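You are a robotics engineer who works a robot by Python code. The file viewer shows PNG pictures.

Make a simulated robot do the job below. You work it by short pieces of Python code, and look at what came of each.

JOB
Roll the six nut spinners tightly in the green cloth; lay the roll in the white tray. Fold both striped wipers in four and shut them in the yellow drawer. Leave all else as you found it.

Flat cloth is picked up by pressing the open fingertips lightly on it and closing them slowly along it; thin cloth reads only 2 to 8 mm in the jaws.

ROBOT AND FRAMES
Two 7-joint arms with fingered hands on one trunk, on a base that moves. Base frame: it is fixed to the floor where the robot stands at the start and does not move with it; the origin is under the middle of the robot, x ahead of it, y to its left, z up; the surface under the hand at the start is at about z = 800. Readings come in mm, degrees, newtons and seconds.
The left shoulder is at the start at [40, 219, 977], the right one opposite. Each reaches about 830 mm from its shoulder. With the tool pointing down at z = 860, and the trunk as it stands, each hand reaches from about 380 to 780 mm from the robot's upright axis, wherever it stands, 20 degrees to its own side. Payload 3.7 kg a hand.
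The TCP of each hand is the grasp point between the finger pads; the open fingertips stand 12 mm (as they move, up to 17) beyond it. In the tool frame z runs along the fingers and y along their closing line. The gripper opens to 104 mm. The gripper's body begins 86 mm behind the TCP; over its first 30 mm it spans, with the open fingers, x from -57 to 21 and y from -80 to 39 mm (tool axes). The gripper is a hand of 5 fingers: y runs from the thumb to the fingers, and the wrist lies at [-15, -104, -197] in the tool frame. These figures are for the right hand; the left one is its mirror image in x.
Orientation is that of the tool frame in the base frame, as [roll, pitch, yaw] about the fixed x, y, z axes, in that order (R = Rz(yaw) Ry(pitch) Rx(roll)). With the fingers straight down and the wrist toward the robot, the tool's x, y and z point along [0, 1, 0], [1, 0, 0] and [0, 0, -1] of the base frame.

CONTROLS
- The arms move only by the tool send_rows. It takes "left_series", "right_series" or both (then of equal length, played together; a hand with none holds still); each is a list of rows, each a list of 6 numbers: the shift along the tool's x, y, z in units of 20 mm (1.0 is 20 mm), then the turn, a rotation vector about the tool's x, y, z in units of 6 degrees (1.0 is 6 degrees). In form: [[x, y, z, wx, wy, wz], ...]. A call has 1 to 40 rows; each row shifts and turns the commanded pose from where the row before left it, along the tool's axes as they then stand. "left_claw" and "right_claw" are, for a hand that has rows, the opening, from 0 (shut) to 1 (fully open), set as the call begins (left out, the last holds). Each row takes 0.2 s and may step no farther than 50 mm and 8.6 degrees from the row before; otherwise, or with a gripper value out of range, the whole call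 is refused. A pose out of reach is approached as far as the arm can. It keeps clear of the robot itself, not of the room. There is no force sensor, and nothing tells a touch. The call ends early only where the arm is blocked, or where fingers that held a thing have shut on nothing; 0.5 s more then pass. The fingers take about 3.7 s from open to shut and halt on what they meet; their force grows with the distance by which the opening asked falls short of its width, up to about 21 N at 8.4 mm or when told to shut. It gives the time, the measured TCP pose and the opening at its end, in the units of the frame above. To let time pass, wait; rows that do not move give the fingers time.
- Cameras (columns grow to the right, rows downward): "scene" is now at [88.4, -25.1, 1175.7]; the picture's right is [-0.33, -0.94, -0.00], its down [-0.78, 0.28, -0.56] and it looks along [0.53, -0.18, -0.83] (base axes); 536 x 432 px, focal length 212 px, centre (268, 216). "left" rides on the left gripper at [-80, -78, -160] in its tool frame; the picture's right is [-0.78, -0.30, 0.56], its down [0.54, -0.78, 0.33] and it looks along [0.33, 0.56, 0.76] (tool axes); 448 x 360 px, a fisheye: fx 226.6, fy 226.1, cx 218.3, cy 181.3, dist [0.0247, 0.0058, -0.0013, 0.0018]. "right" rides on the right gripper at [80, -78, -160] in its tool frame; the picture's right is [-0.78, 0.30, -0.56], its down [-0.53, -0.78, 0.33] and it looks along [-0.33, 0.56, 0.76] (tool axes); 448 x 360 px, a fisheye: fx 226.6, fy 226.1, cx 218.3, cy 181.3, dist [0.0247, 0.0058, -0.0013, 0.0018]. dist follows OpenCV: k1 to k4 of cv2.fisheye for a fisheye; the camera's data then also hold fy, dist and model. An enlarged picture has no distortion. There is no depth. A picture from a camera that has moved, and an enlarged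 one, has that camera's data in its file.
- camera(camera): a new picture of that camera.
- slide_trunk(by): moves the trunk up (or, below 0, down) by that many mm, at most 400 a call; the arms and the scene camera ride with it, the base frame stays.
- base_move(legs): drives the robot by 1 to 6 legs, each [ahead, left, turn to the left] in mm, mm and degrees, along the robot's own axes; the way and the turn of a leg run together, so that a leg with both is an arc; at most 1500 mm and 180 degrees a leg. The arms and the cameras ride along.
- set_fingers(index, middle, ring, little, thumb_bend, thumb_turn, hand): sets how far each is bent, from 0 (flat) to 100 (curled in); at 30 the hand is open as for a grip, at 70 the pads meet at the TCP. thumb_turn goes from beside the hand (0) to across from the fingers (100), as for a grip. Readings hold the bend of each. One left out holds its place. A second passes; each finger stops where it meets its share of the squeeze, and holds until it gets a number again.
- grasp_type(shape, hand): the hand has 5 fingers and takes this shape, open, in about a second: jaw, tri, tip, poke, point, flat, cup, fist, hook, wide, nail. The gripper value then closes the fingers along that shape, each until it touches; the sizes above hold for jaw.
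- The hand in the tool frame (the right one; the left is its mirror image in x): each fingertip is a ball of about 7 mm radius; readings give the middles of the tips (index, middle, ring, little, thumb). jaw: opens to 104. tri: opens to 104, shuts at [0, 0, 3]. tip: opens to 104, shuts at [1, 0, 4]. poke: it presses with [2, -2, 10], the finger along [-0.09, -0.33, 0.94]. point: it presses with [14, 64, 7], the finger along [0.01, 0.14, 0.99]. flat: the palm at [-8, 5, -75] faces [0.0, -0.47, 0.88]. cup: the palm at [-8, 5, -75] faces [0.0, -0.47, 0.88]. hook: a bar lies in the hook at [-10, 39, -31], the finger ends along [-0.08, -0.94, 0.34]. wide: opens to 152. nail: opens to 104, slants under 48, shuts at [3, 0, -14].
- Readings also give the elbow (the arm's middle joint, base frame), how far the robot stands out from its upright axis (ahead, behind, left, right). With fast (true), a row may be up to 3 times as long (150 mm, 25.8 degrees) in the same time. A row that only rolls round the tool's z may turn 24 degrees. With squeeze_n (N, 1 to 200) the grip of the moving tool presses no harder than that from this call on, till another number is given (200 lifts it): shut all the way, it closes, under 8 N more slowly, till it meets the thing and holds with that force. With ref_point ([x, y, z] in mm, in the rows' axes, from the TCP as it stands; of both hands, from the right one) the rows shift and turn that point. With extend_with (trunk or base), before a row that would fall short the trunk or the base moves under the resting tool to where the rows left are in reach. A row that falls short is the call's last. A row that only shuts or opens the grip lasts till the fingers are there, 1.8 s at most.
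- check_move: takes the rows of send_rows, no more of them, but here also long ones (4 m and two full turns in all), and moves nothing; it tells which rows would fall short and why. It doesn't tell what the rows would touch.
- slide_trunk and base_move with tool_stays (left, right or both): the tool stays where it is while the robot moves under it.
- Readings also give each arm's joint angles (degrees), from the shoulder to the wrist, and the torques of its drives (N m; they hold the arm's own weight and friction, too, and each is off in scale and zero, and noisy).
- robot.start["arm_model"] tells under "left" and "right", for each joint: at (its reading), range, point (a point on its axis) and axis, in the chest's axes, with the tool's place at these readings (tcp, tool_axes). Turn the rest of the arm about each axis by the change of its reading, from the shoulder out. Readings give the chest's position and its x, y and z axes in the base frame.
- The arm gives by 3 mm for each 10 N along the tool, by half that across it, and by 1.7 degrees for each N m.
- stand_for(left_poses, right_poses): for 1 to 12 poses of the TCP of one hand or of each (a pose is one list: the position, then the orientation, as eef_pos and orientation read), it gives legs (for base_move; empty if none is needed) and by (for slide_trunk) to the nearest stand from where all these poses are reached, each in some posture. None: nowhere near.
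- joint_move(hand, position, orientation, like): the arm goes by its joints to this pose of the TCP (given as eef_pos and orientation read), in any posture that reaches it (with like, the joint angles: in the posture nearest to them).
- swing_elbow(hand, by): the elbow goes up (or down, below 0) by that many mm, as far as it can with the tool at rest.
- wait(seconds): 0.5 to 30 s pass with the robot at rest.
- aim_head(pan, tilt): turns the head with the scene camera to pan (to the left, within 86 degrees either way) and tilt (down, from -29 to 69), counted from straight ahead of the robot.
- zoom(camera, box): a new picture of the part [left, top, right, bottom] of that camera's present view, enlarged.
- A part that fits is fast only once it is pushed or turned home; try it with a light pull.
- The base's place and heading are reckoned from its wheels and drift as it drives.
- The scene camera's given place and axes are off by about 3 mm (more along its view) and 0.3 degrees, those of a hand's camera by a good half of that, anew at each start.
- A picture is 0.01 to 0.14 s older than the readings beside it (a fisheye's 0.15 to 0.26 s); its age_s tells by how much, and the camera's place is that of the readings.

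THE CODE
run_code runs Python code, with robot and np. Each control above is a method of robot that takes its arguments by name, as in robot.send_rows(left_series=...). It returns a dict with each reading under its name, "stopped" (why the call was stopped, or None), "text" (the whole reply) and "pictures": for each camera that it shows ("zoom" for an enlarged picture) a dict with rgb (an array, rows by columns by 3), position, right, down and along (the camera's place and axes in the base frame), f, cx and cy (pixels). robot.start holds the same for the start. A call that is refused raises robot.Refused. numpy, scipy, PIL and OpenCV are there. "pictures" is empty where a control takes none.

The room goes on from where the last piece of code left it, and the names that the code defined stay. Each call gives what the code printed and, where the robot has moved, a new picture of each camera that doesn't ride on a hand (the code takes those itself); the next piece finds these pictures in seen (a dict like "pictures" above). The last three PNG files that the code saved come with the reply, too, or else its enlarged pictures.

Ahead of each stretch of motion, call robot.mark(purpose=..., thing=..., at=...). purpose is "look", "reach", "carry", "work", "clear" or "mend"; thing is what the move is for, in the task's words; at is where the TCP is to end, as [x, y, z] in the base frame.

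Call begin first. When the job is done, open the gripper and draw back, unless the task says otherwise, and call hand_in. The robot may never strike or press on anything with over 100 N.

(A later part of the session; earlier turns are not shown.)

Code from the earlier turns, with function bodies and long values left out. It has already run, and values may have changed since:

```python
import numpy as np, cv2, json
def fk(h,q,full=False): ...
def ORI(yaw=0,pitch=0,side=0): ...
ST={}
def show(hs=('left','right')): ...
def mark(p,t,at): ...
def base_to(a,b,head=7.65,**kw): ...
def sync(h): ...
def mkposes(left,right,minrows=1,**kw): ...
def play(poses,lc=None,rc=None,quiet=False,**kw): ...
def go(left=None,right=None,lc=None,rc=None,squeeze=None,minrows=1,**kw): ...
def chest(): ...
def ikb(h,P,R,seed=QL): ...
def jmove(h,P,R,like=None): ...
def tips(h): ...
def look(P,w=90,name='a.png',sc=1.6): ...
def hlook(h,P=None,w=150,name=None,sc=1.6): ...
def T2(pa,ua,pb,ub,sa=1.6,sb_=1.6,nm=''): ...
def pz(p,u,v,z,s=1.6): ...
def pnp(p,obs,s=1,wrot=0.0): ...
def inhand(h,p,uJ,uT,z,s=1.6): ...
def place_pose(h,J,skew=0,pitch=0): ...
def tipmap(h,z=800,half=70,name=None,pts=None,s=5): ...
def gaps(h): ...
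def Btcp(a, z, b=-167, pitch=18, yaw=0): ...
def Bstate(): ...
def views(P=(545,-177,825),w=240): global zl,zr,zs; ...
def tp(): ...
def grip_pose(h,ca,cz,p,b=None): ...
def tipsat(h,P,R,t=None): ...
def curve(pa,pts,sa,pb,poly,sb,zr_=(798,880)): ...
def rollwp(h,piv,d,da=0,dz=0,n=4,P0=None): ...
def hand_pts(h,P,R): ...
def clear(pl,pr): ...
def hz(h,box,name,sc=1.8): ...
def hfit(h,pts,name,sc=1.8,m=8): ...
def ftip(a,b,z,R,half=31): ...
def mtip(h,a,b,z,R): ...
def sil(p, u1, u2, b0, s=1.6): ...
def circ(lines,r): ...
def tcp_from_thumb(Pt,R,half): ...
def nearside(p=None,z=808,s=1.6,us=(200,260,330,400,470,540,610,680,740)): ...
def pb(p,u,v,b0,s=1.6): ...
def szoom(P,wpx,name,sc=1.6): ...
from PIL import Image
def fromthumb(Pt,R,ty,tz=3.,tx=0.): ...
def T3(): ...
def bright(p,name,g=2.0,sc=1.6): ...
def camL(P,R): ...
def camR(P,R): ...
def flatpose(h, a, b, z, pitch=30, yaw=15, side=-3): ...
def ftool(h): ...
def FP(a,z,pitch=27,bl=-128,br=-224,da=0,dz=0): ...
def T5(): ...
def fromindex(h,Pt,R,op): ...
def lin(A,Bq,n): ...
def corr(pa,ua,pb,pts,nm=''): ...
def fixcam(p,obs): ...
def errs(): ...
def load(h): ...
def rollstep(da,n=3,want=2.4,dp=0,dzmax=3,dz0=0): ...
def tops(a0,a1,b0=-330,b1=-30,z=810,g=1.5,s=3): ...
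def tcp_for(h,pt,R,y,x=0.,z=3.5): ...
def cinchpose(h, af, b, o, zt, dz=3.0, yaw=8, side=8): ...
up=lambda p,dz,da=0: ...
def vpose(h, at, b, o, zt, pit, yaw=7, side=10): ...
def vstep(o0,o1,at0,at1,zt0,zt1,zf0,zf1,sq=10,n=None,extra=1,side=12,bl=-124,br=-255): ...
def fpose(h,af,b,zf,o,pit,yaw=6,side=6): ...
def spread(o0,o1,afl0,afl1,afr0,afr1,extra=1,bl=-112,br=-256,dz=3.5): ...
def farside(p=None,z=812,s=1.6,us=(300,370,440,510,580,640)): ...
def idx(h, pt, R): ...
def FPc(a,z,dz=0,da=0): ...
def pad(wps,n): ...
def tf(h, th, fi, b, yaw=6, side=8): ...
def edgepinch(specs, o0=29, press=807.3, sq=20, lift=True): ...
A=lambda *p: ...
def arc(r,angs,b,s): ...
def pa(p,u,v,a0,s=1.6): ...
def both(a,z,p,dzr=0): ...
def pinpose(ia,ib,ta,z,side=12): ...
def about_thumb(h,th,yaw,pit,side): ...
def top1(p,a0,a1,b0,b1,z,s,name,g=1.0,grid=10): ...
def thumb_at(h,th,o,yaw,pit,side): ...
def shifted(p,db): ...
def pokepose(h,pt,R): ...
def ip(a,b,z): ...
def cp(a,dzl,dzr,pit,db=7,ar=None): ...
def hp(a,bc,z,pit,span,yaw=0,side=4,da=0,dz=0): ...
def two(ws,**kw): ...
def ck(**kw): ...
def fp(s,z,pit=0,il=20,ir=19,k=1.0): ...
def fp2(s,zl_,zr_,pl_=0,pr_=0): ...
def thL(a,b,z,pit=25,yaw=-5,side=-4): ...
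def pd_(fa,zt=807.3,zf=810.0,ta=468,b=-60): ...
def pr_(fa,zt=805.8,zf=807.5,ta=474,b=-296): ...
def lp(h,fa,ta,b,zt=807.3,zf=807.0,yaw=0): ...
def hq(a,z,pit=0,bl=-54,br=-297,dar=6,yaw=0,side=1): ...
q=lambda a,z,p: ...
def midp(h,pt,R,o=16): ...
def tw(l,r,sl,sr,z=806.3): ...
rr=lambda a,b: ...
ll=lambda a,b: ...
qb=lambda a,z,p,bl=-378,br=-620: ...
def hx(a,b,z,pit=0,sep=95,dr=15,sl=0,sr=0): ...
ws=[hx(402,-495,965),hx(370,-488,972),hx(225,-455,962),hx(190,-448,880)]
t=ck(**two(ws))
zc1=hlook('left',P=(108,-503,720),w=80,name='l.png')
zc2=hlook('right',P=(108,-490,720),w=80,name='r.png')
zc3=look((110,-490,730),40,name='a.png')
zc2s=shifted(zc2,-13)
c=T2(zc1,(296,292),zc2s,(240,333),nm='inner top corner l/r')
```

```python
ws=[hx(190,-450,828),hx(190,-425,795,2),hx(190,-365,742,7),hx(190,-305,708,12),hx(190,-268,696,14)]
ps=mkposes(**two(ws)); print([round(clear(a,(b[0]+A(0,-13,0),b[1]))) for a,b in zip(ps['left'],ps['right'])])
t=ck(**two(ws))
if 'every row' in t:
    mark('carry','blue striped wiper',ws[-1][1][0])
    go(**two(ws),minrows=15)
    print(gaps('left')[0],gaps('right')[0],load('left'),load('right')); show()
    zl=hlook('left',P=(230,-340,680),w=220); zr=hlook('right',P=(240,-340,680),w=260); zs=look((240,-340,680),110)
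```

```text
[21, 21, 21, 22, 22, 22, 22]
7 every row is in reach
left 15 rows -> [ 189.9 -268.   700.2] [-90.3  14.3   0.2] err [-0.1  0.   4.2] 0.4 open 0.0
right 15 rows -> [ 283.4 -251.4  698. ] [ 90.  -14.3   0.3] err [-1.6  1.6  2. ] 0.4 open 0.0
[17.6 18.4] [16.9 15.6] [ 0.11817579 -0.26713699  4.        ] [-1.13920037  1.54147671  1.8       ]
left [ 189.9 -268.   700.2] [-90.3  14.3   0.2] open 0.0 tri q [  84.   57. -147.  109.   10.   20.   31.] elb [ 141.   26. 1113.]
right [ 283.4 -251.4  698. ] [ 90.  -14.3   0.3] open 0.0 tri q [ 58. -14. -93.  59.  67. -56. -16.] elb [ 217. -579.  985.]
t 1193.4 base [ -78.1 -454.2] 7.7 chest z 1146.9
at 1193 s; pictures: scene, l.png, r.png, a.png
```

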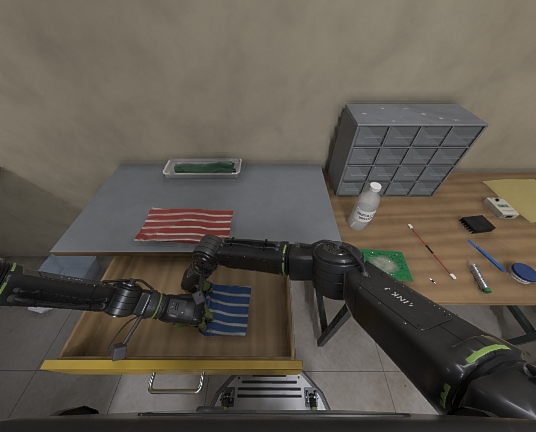

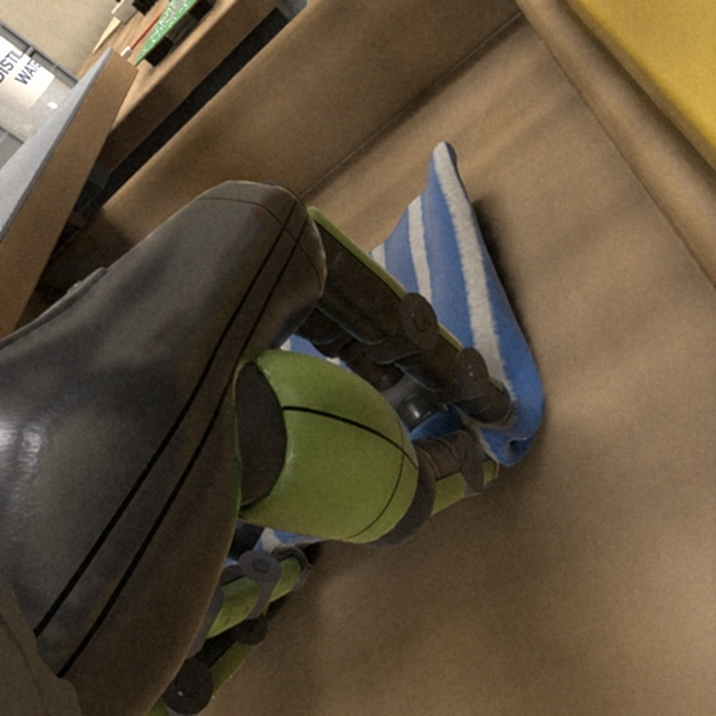

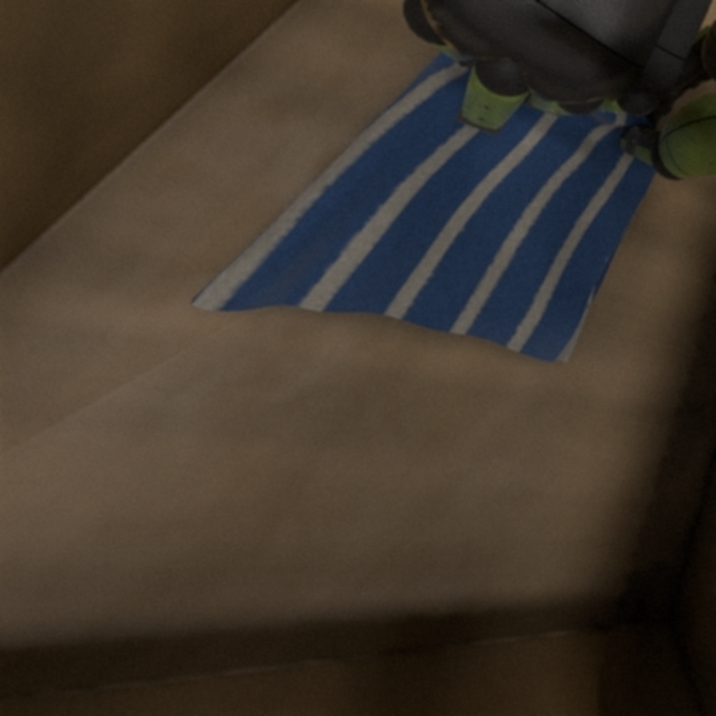

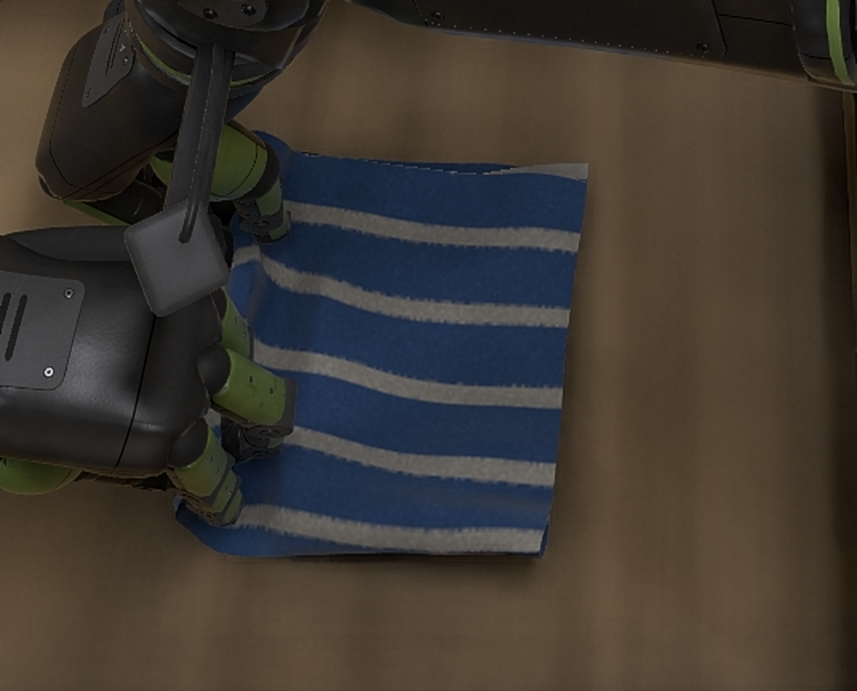

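```python
mark('clear','blue striped wiper',(285,-235,760))
go(**two([hx(190,-268,704,12)]),lc=34,rc=34,minrows=6)
go(**two([hx(190,-256,722,8),hx(190,-246,765,2)]),minrows=5)
print(gaps('left')[0],gaps('right')[0])
zl=hlook('left',P=(230,-330,690),w=220); zr=hlook('right',P=(240,-340,690),w=260); zs=look((240,-330,690),100)
```

```text
left 6 rows -> [ 190.3 -267.1  704.5] [-89.9  12.1   0.2] err [0.3 0.9 0.5] 0.3 open 32.0
right 6 rows -> [ 284.6 -252.4  703.8] [ 90.1 -12.2   0.1] err [-0.4  0.6 -0.2] 0.2 open 36.7
left 5 rows -> [ 190.6 -246.4  764.8] [-90.    1.8   0. ] err [ 0.6 -0.4 -0.2] 0.2 open 32.0
right 5 rows -> [ 284.7 -230.2  764.7] [90.  -2.2  0.1] err [-0.3  0.8 -0.3] 0.2 open 36.7
[49.6 49.8] [49.7 49.4]
at 1198 s; pictures: scene, l.png, r.png, a.png
```

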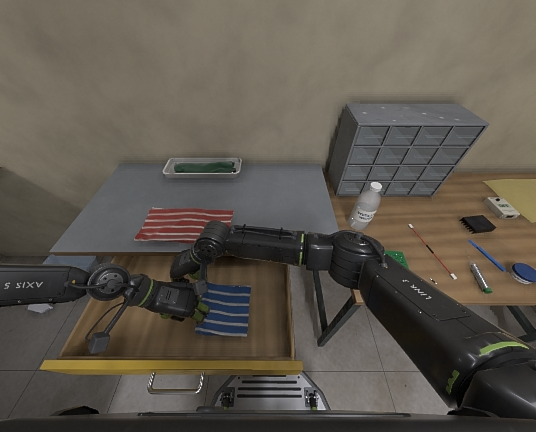

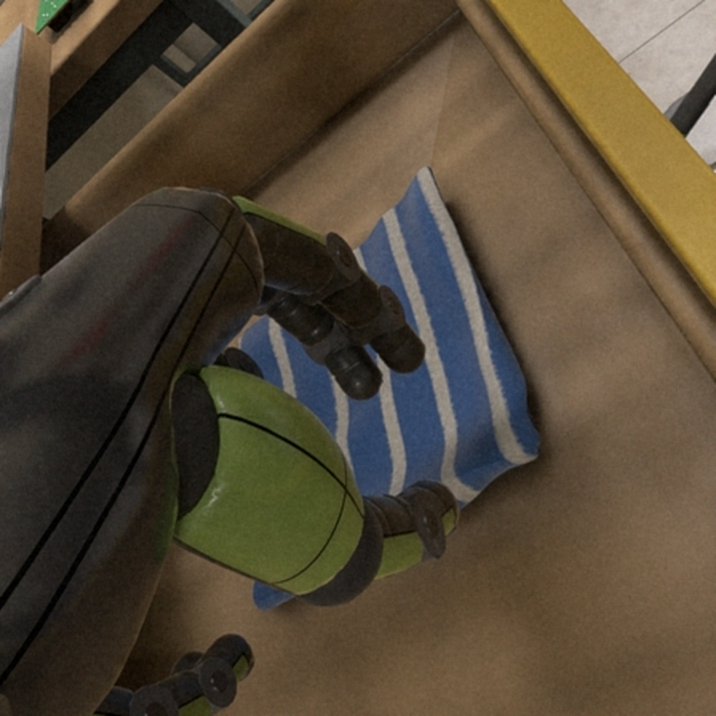

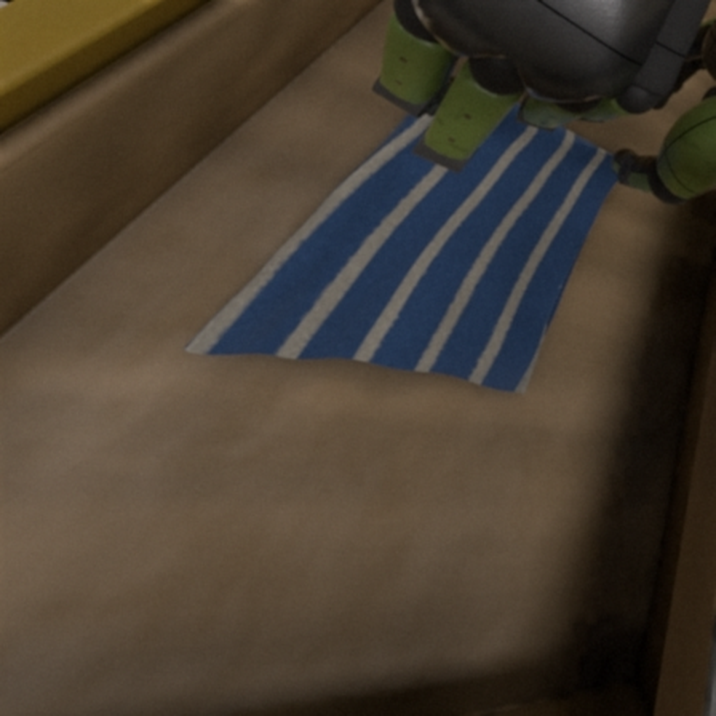

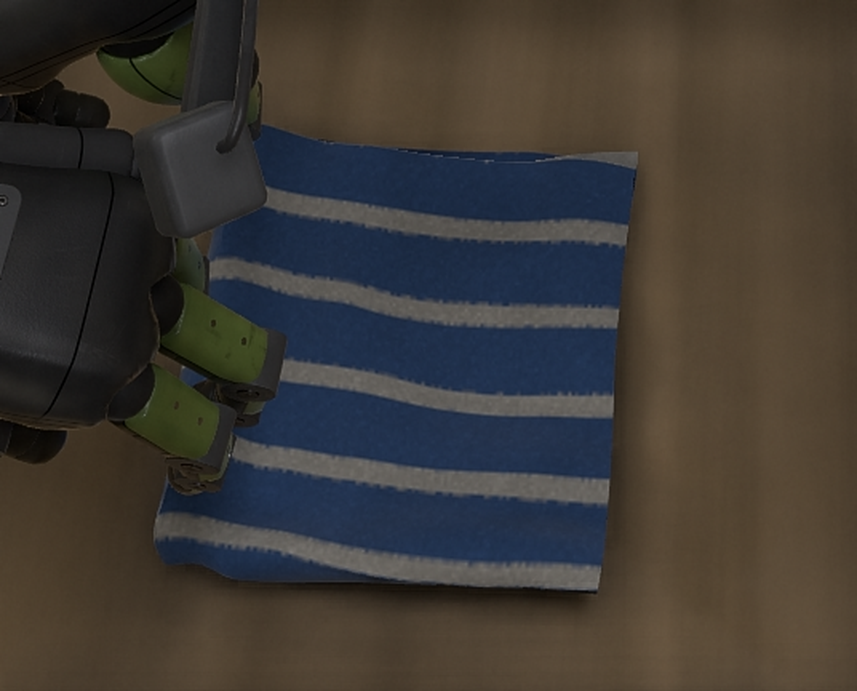

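```python
mark('reach','red striped wiper',(516,-163,811))
ws=[hx(200,-235,830),hx(250,-215,870)]
t=ck(**two(ws))
go(**two(ws),lc=48,rc=48,minrows=4)
zq=look((235,-330,695),90,name='b.png')
r=base_to(-62,-190,tool_stays='both'); print(r['stopped']); sync('left'); sync('right'); show()
zs=look((478,-177,805),120,name='a.png')
```

```text
4 every row is in reach
left 4 rows -> [ 250.4 -213.8  870. ] [-89.9   0.    0.1] err [0.4 1.2 0. ] 0.2 open 46.8
right 4 rows -> [ 344.3 -199.3  869.6] [89.9  0.   0.1] err [-0.7  0.7 -0.4] 0.1 open 48.4
None
left [ 250.8 -217.7  869.9] [-90.    0.    0.2] open 46.8 tri q [ 102.   44. -122.  128.  -89.   30.  167.] elb [ 210.  148. 1189.]
right [ 344.6 -203.1  870.5] [89.8  0.   0.1] open 48.4 tri q [ 73.  20. -83.  96.  85. -57. -17.] elb [ 265. -587. 1062.]
t 1204.0 base [ -67.  -278.3] 7.8 chest z 1147.0
at 1204 s; pictures: scene, b.png, a.png
```

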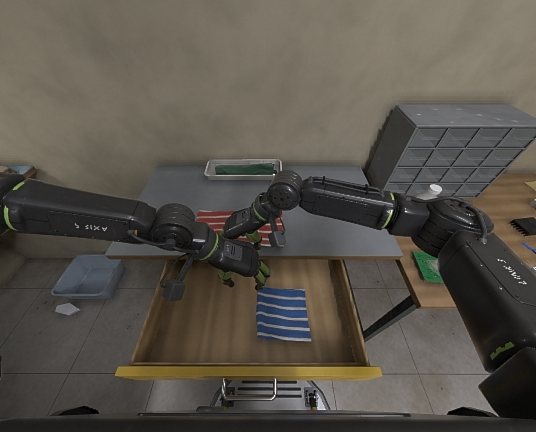

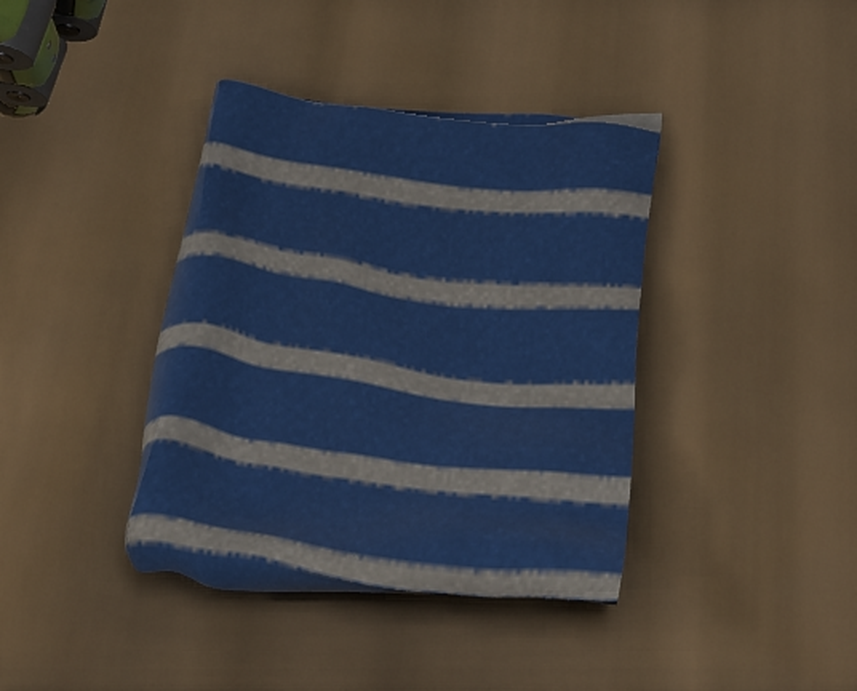

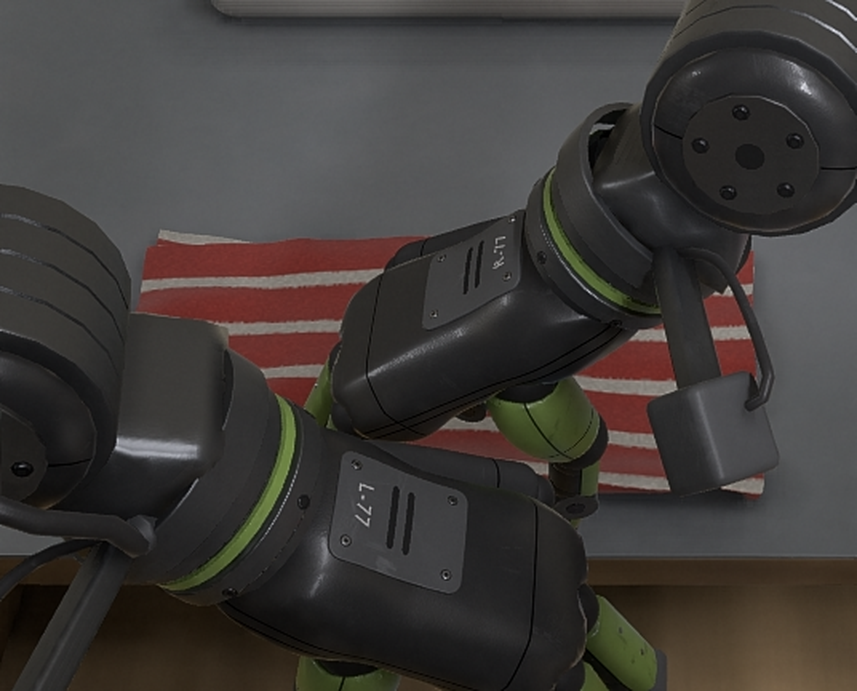

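```python
c,C=chest(); q0=np.array(ST['left_joint angles'])
def fkb(h,q):
    P,R=fk(h,q); return c+C@P,C@R
pr_now=(A(505,-252,885),ORI(90,0,0))
for tgt in [A(300,-230,885),A(330,-265,885),A(360,-265,885)]:
    q1,e,mg=ikb('left',tgt,ORI(-90,0,0),[90,25,-105,105,95,-40,-15]); print(tgt,q1.round(),round(e,1),round(mg))
    out=[]
    for s in np.linspace(0,1,11):
        P,R=fkb('left',q0+(q1-q0)*s); out.append((P.round(),round(clear((P,R),(pr_now[0]+A(0,-13,0),pr_now[1])))))
    print([o[1] for o in out]); print([tuple(o[0]) for o in out[::2]])
ck(right=[pr_now])
```

```text
[ 300. -230.  885.] [ 71.  44. -81. 117.  89. -58. -21.] 0.0 27
[127, 116, 97, 68, 40, 9, -3, 16, 55, 63, 78]
[(np.float64(250.0), np.float64(-217.0), np.float64(871.0)), (np.float64(255.0), np.float64(-303.0), np.float64(940.0)), (np.float64(327.0), np.float64(-334.0), np.float64(993.0)), (np.float64(395.0), np.float64(-304.0), np.float64(976.0)), (np.float64(386.0), np.float64(-258.0), np.float64(915.0)), (np.float64(300.0), np.float64(-230.0), np.float64(885.0))]
[ 330. -265.  885.] [ 72.  35. -80. 108.  89. -59. -22.] 0.0 36
[127, 111, 88, 55, 23, -1, -16, 1, 25, 27, 36]
[(np.float64(250.0), np.float64(-217.0), np.float64(871.0)), (np.float64(264.0), np.float64(-309.0), np.float64(939.0)), (np.float64(343.0), np.float64(-346.0), np.float64(992.0)), (np.float64(418.0), np.float64(-323.0), np.float64(977.0)), (np.float64(414.0), np.float64(-283.0), np.float64(915.0)), (np.float64(330.0), np.float64(-265.0), np.float64(885.0))]
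[ 360. -265.  885.] [ 72.  33. -78. 101.  92. -61. -28.] 0.0 43
[127, 107, 78, 39, 9, -14, -24, 1, 7, 23, 23]
[(np.float64(250.0), np.float64(-217.0), np.float64(871.0)), (np.float64(276.0), np.float64(-311.0), np.float64(940.0)), (np.float64(368.0), np.float64(-346.0), np.float64(995.0)), (np.float64(450.0), np.float64(-316.0), np.float64(978.0)), (np.float64(445.0), np.float64(-275.0), np.float64(914.0)), (np.float64(360.0), np.float64(-265.0), np.float64(885.0))]
5 every row is in reach
at 1204 s; pictures: scene
```

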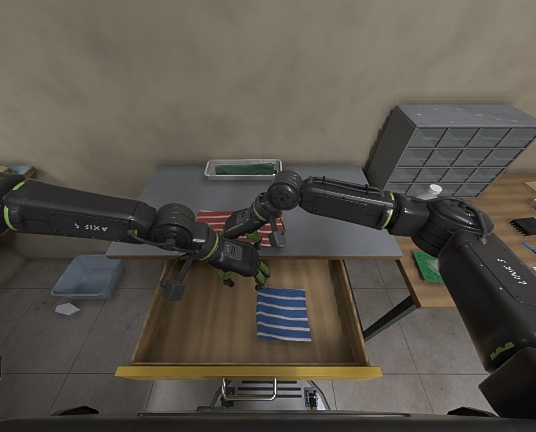

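```python
pr_now=(A(515,-252,885),ORI(90,0,0)); tgt=A(275,-195,885)
q1,e,mg=ikb('left',tgt,ORI(-90,0,0),[80,40,-90,115,90,-50,-15]); print(q1.round(),e,mg)
cs=[round(clear(fkb('left',q0+(q1-q0)*s),(pr_now[0]+A(0,-13,0),pr_now[1]))) for s in np.linspace(0,1,11)]; print(cs)
if min(cs)>15:
    mark('reach','red striped wiper',(515,-163,811))
    go(right=[pr_now])
    r=jmove('left',tgt,ORI(-90,0,0),like=q1); print(r['stopped']); show()
```

```text
[ 67.  51. -76. 124.  89. -59. -23.] 2.4217330303960906e-13 20.458625365773514
[135, 128, 112, 85, 61, 25, 15, 44, 83, 104, 126]
at 1204 s; pictures: none, as the robot has not moved
```

```python
tgt=A(270,-170,885)
q1,e,mg=ikb('left',tgt,ORI(-90,0,0),[80,40,-90,115,90,-50,-15]); print(q1.round(),e,mg)
cs=[round(clear(fkb('left',q0+(q1-q0)*s),(pr_now[0]+A(0,-13,0),pr_now[1]))) for s in np.linspace(0,1,21)]; print(cs)
if min(cs)>15:
    mark('reach','red striped wiper',(515,-163,811))
    go(right=[pr_now])
    r=jmove('left',tgt,ORI(-90,0,0),like=q1); print(r['stopped']); show()
```

```text
[ 66.  56. -75. 125.  92. -59. -27.] 2.9816376575035983e-13 19.023970417684126
[135, 131, 128, 122, 112, 98, 85, 73, 63, 41, 25, 19, 27, 45, 59, 72, 83, 97, 118, 136, 148]
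right 5 rows -> [ 515.1 -252.2  884.7] [89.8  0.   0. ] err [ 0.1 -0.2 -0.3] 0.1 open 48.4
None
left [ 270.3 -170.2  884.9] [-90.1  -0.    0.1] open 46.8 tri q [ 66.  57. -76. 125.  92. -59. -28.] elb [ 149.  195. 1076.]
right [ 515.6 -251.9  884.9] [89.7 -0.1 -0.1] open 48.4 tri q [ 77.   7. -74.  47. 102. -70. -58.] elb [ 282. -519. 1084.]
t 1210.3 base [ -67.  -278.3] 7.8 chest z 1147.4
at 1210 s; pictures: scene
```

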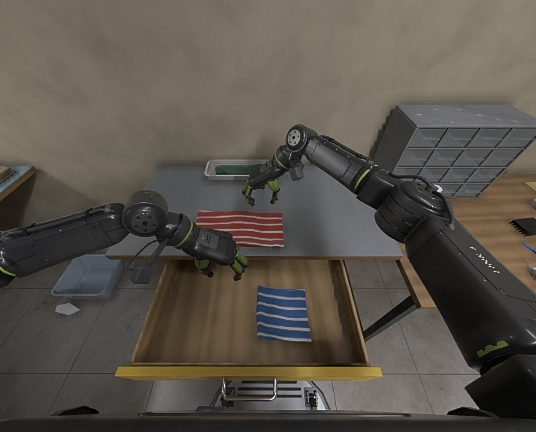

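```python
r=base_to(-68,-150); print(r['stopped']); sync('left'); sync('right'); show()
zs=look((478,-177,805),120,name='a.png')
top1(zs,380,580,-350,0,804,2.7,'t2.png',g=1.2,grid=20)
```

```text
None
left [268.7 -39.7 884.6] [-90.2   0.1   0.1] open 46.8 tri q [ 66.  57. -76. 125.  92. -59. -28.] elb [ 147.  324. 1076.]
right [ 513.8 -121.8  884.8] [89.6 -0.1 -0.1] open 48.4 tri q [ 77.   7. -74.  47. 102. -70. -58.] elb [ 281. -390. 1084.]
t 1212.1 base [ -71. -146.] 7.2 chest z 1147.6
at 1212 s; pictures: scene, a.png, t2.png
```

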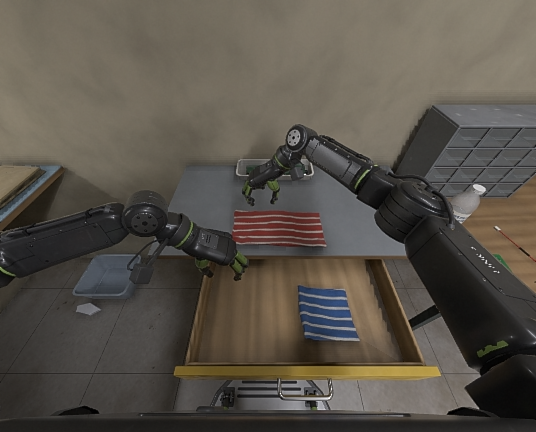

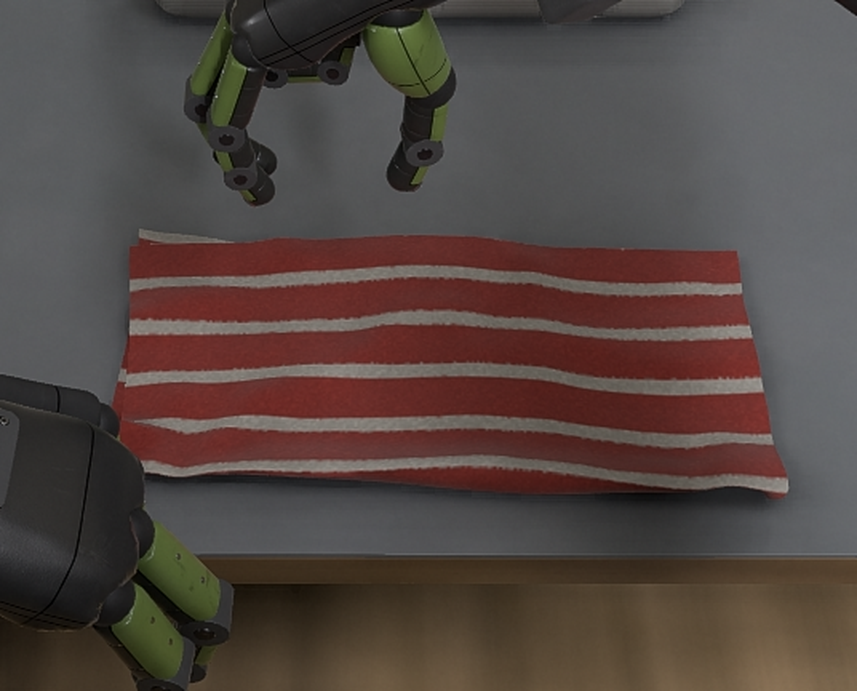

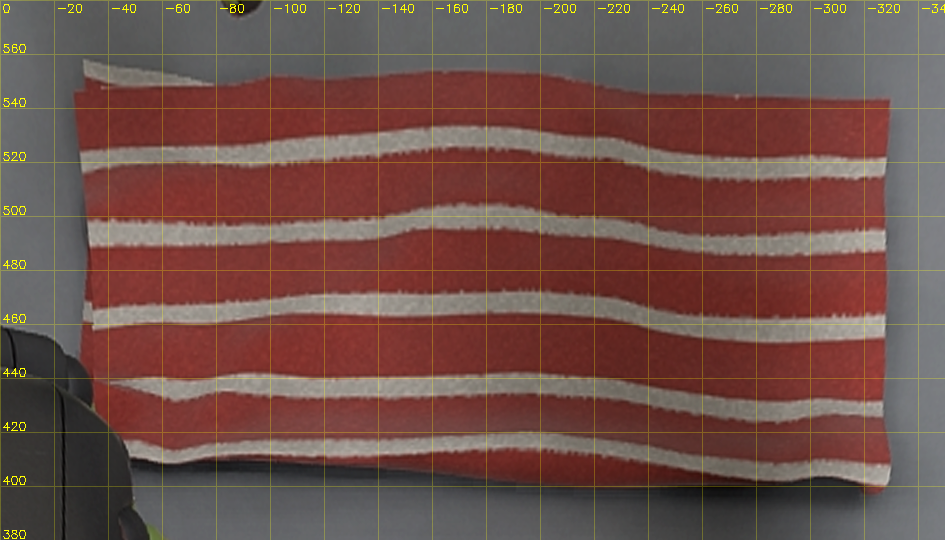

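```python
pLb=(A(423,-177,808.8),ORI(-90,0,0)); pRb=(A(515,-165,809.5),ORI(90,0,0))
L=[(A(395,-160,870),ORI(-90,0,0)),up(pLb,32)]; Rr=[(A(515,-158,868),ORI(90,0,0)),up(pRb,32)]
ps=mkposes(L,Rr); print([round(clear(a,(b[0]+A(0,-13,0),b[1]))) for a,b in zip(ps['left'],ps['right'])]); t=ck(left=L,right=Rr)
if 'every row' in t:
    mark('reach','red striped wiper',pLb[0])
    go(left=L,right=Rr,minrows=6); show()
    zl=hlook('left',P=(450,-150,805),w=330); zr=hlook('right',P=(490,-270,805),w=260)
    top1(zl,380,580,-350,0,804,2.7,'t1.png',g=1.2,grid=20); top1(zr,380,580,-350,0,804,2.7,'t2.png',g=1.4,grid=20)
```

```text
[120, 94, 70, 47, 31, 23]
6 every row is in reach
left 6 rows -> [ 422.6 -178.1  841.2] [-90.1  -0.1   0.1] err [-0.4 -1.1  0.4] 0.2 open 46.8
right 6 rows -> [ 514.8 -166.4  841.6] [90.2  0.   0. ] err [-0.2 -1.4  0.1] 0.2 open 48.4
left [ 422.6 -178.1  841.2] [-90.1  -0.1   0.1] open 46.8 tri q [ 69.  20. -78.  79.  92. -60. -39.] elb [ 258.  160. 1044.]
right [ 514.8 -166.4  841.6] [90.2  0.   0. ] open 48.4 tri q [ 73.  12. -73.  47. 101. -69. -64.] elb [ 272. -415. 1060.]
t 1213.9 base [ -70.9 -146. ] 7.2 chest z 1147.4
at 1214 s; pictures: scene, r.png, t1.png, t2.png
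```

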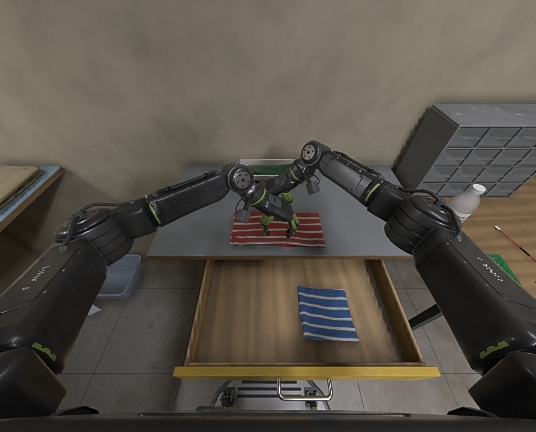

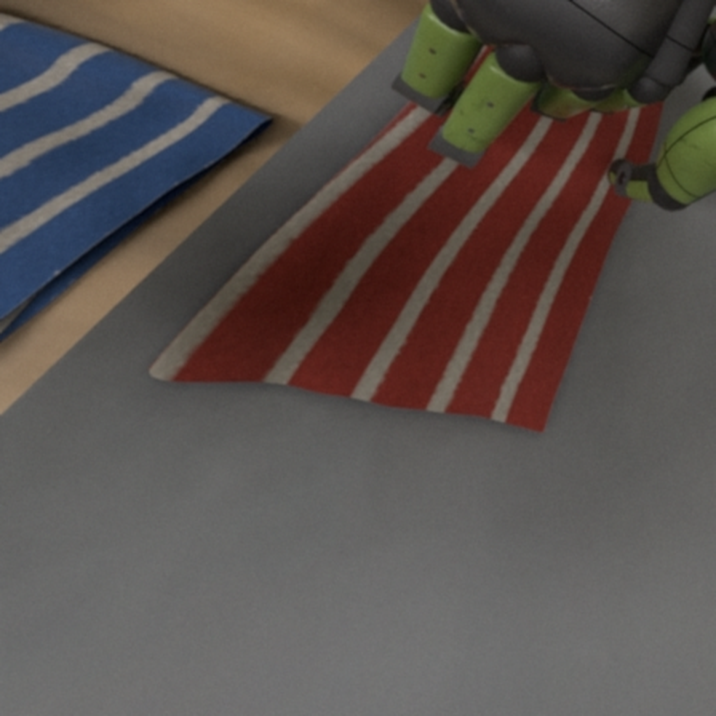

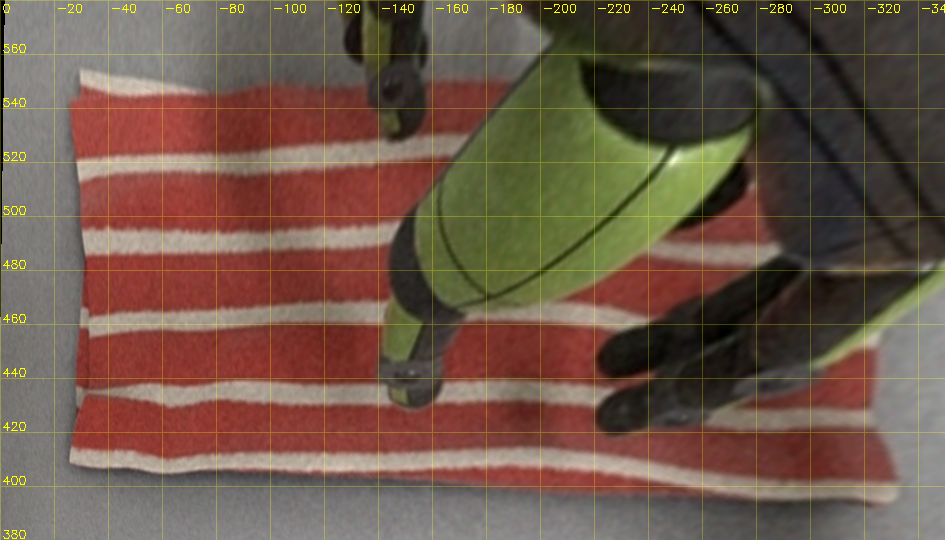

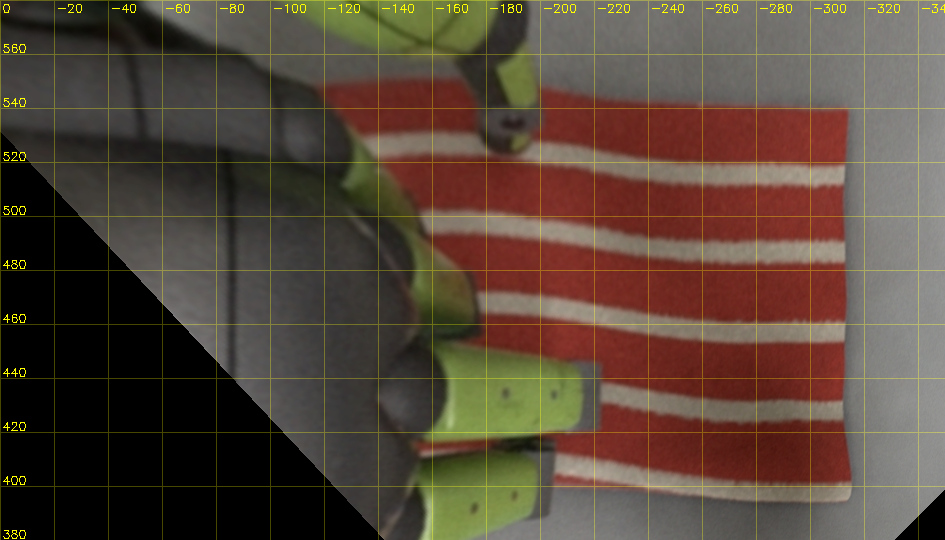

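```python
pLb=(A(422,-175.5,809),ORI(-90,0,0)); pRb=(A(513,-163,809.8),ORI(90,0,0))
go(left=[pLb],right=[pRb],minrows=4)
print(np.round(tips('left')[[0,1,4]],1),load('left')); print(np.round(tips('right')[[0,1,4]],1),load('right'))
dl=float(np.clip(load('left')[2]-2.0,-2,2)); dr=float(np.clip(load('right')[2]-2.3,-2,2)); print(dl,dr)
pLb=up(pLb,dl); pRb=up(pRb,dr)
mark('work','red striped wiper',pRb[0])
play({'left':[pLb]*10,'right':[pRb]*10},lc=0,rc=0,squeeze_n=20)
print(gaps('left'),gaps('right'),load('left'),load('right'))
zl=hlook('left',P=(450,-177,812),w=170); zr=hlook('right',P=(490,-170,812),w=170); zs=look((478,-178,815),100)
```

```text
left 4 rows -> [ 422.7 -177.5  811.7] [-90.2   0.1   0.2] err [ 0.7 -2.   2.7] 0.3 open 46.8
right 4 rows -> [ 513.1 -164.2  811.9] [90.2  0.1 -0.1] err [ 0.1 -1.2  2.1] 0.2 open 48.8
[[ 413.2 -207.7  808. ]
 [ 431.8 -208.7  807.5]
 [ 422.8 -145.2  808.7]] [ 0.9394361  -2.25503422  2.5       ]
[[ 503.8 -132.4  808.5]
 [ 521.4 -132.8  808.7]
 [ 513.2 -196.2  809.2]] [ 0.61265165 -1.26737411  1.9       ]
0.5000000000000453 -0.39999999999997704
left 10 rows -> [ 423.5 -177.9  812.4] [-90.2   0.    0.3] err [ 1.5 -2.4  2.9] 0.3 open 0.0
right 10 rows -> [ 512.7 -163.6  812.2] [90.2  0.   0. ] err [-0.3 -0.6  2.8] 0.2 open 0.0
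(array([16.2, 16. ]), [[-6.9, 4.1, 3.4], [6.3, 5.7, 4.1], [1.7, -9.6, 3.1]]) (array([15.6, 17.4]), [[5.8, 3.7, 4.4], [-9.2, 3.9, 3.2], [0.2, -10.8, 3.1]]) [ 1.69237949 -2.65886121  2.7       ] [ 0.18366244 -0.70526356  2.6       ]
at 1219 s; pictures: scene, l.png, r.png, a.png
```

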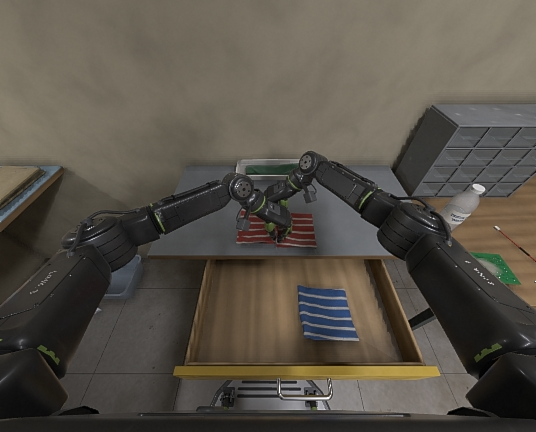

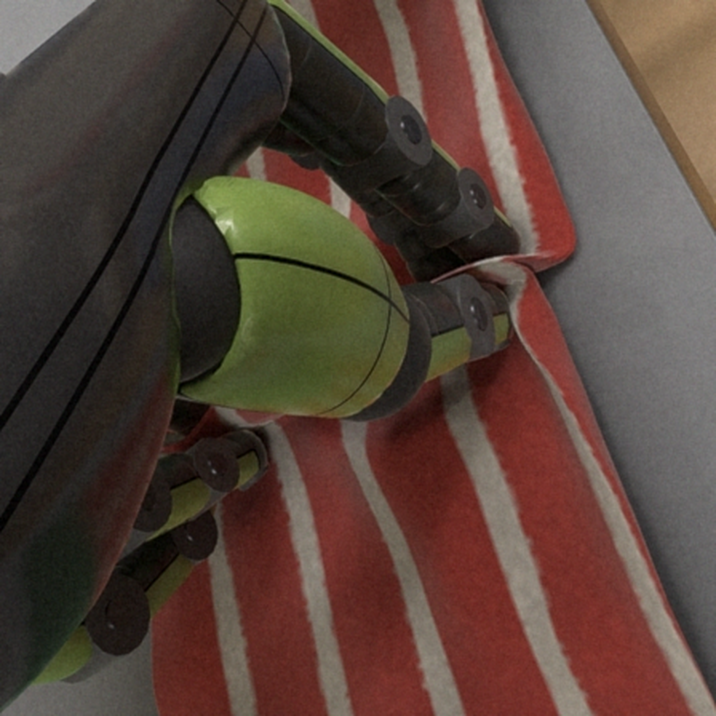

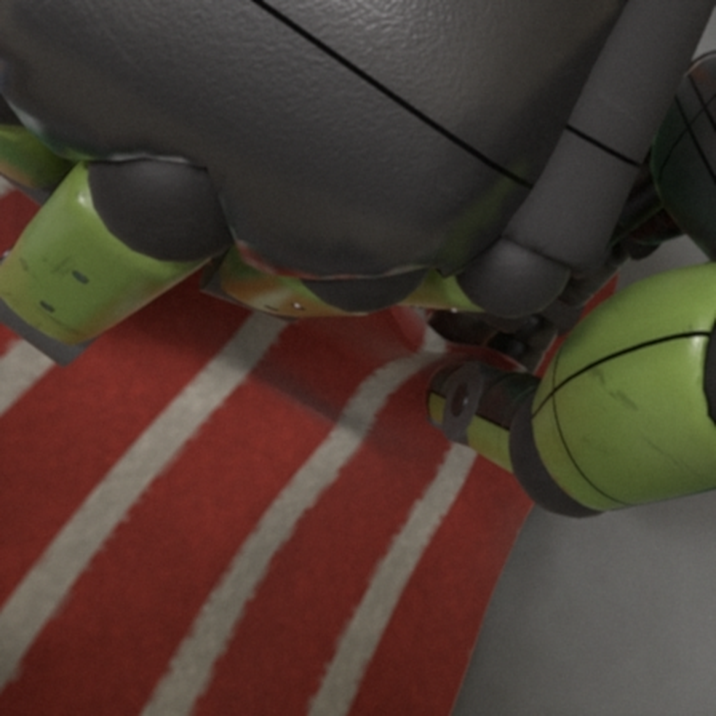

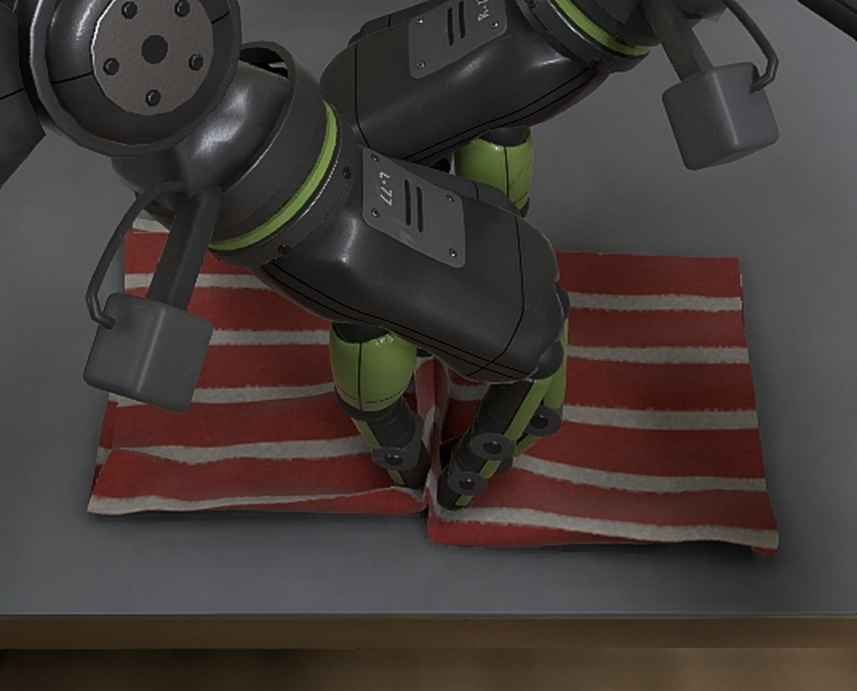

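```python
hr=lambda a,b,z,p=0: hx(a,b,z,p,sep=92,dr=12.5)
mark('carry','red striped wiper',hr(190,-20,880)[1][0])
go(**two([hr(422,-176,830),hr(412,-176,895)]),minrows=6)
g=(gaps('left')[0],gaps('right')[0]); print(g)
zs=look((460,-178,845),120,name='b.png')
ws=[hr(402,-174,965),hr(370,-150,972),hr(232,-50,962),hr(192,-24,880)]
t=ck(**two(ws))
if 'every row' in t and min(g[0].min(),g[1].min())>13:
    go(**two(ws),minrows=15)
    print(gaps('left')[0],gaps('right')[0],load('left'),load('right')); show()
    zl=hlook('left',P=(230,-24,780),w=260); zs=look((240,-30,790),140)
```

```text
left 6 rows -> [ 413.  -177.5  895.3] [-90.1  -0.1   0.2] err [ 1.  -1.5  0.3] 0.3 open 0.0
right 6 rows -> [ 503.5 -165.   895.6] [90.2 -0.1  0.1] err [-0.5 -1.5  0.6] 0.2 open 0.0
(array([16.2, 16. ]), array([16.1, 15.7]))
9 every row is in reach
left 15 rows -> [192.1 -24.7 881. ] [-90.1   0.2   0. ] err [ 0.1 -0.7  1. ] 0.2 open 0.0
right 15 rows -> [282.1 -12.3 880.8] [90.2  0.   0.5] err [-1.9 -0.8  0.8] 0.6 open 0.0
[15.6 16. ] [14.4 15.5] [ 0.32245454 -0.99539355  0.8       ] [-1.42146904 -0.85978681  0.6       ]
left [192.1 -24.7 881. ] [-90.1   0.2   0. ] open 0.0 tri q [ 62.  67. -77. 141.  86. -55. -21.] elb [ 101.  354. 1085.]
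right [282.1 -12.3 880.8] [90.2  0.   0.5] open 0.0 tri q [ 75.  11. -86. 102.  77. -56.  -1.] elb [ 275. -410. 1067.]
t 1224.7 base [ -70.9 -146. ] 7.2 chest z 1147.5
at 1225 s; pictures: scene, b.png, l.png, a.png
```

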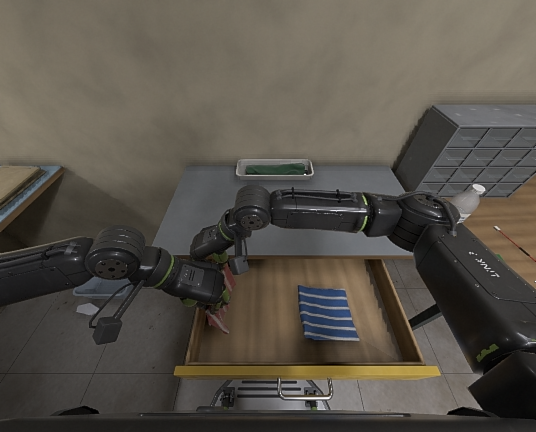

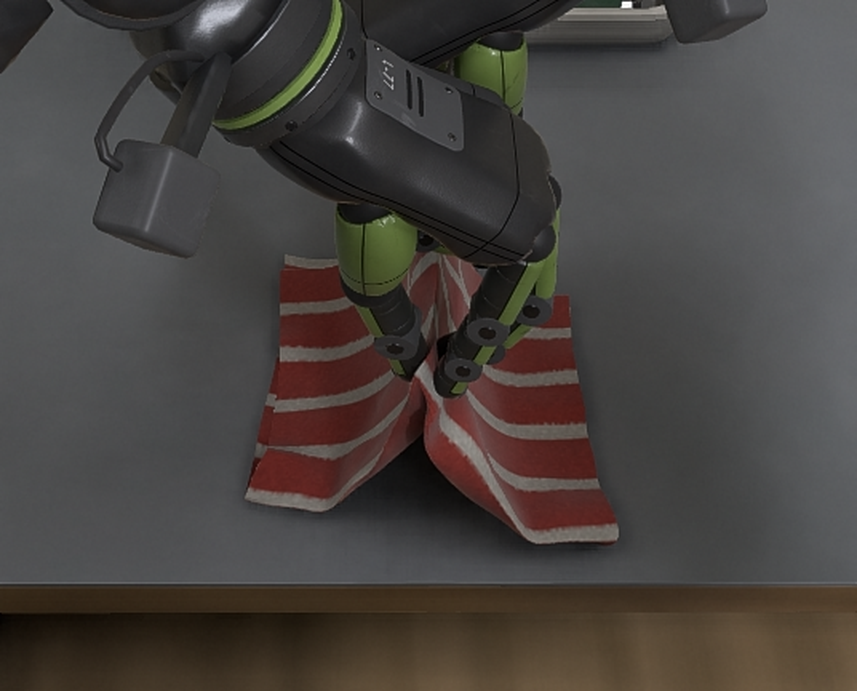

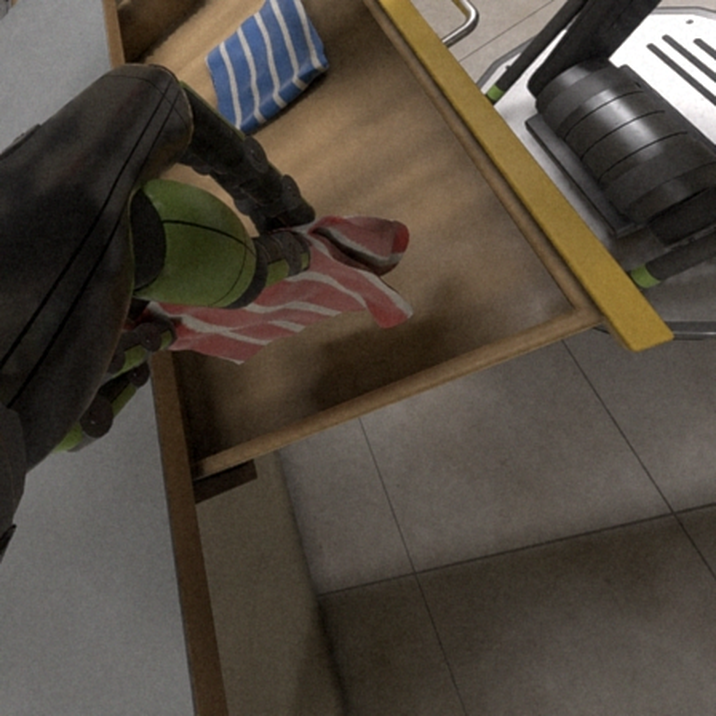

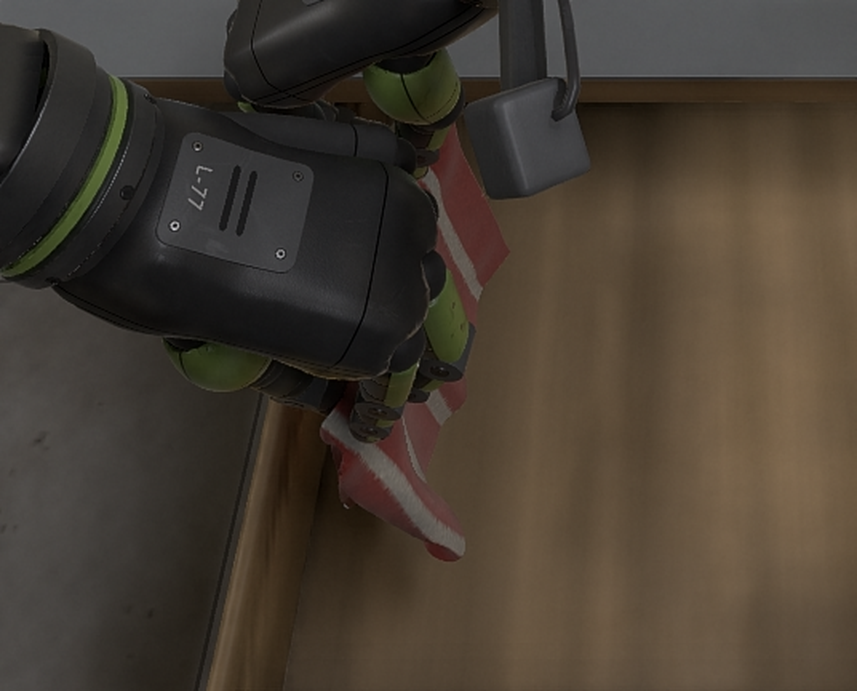

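```python
ws=[hr(192,-14,842),hr(192,-62,812,-1),hr(192,-112,765,-5),hr(192,-166,722,-10),hr(192,-202,703,-12)]
ps=mkposes(**two(ws)); print([round(clear(a,(b[0]+A(0,-13,0),b[1]))) for a,b in zip(ps['left'],ps['right'])])
t=ck(**two(ws))
if 'every row' in t:
    mark('carry','red striped wiper',ws[-1][1][0])
    go(**two(ws),minrows=16)
    print(gaps('left')[0],gaps('right')[0],load('left'),load('right')); show()
    zl=hlook('left',P=(230,-130,690),w=220); zr=hlook('right',P=(240,-200,690),w=260); zs=look((240,-140,690),110)
```

```text
[23, 23, 23, 23, 23, 23, 23]
7 every row is in reach
left 16 rows -> [ 191.7 -203.8  703.6] [-89.9 -11.8  -0.2] err [-0.3 -1.8  0.6] 0.3 open 0.0
right 16 rows -> [ 283.2 -192.   703.9] [90.  12.1 -0.1] err [-0.8 -2.5  0.9] 0.1 open 0.0
[16.1 16. ] [14.7 16.2] [-0.1281611 -2.129748   0.4      ] [-0.33957362 -2.6035753   0.7       ]
left [ 191.7 -203.8  703.6] [-89.9 -11.8  -0.2] open 0.0 tri q [ 47.  19. -91. 108.  46. -64.   1.] elb [194. 151. 936.]
right [ 283.2 -192.   703.9] [90.  12.1 -0.1] open 0.0 tri q [ 51.  42. -91.  99.  98. -30. -56.] elb [ 161. -569.  991.]
t 1229.0 base [ -70.9 -146. ] 7.2 chest z 1146.6
at 1229 s; pictures: scene, l.png, r.png, a.png
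```

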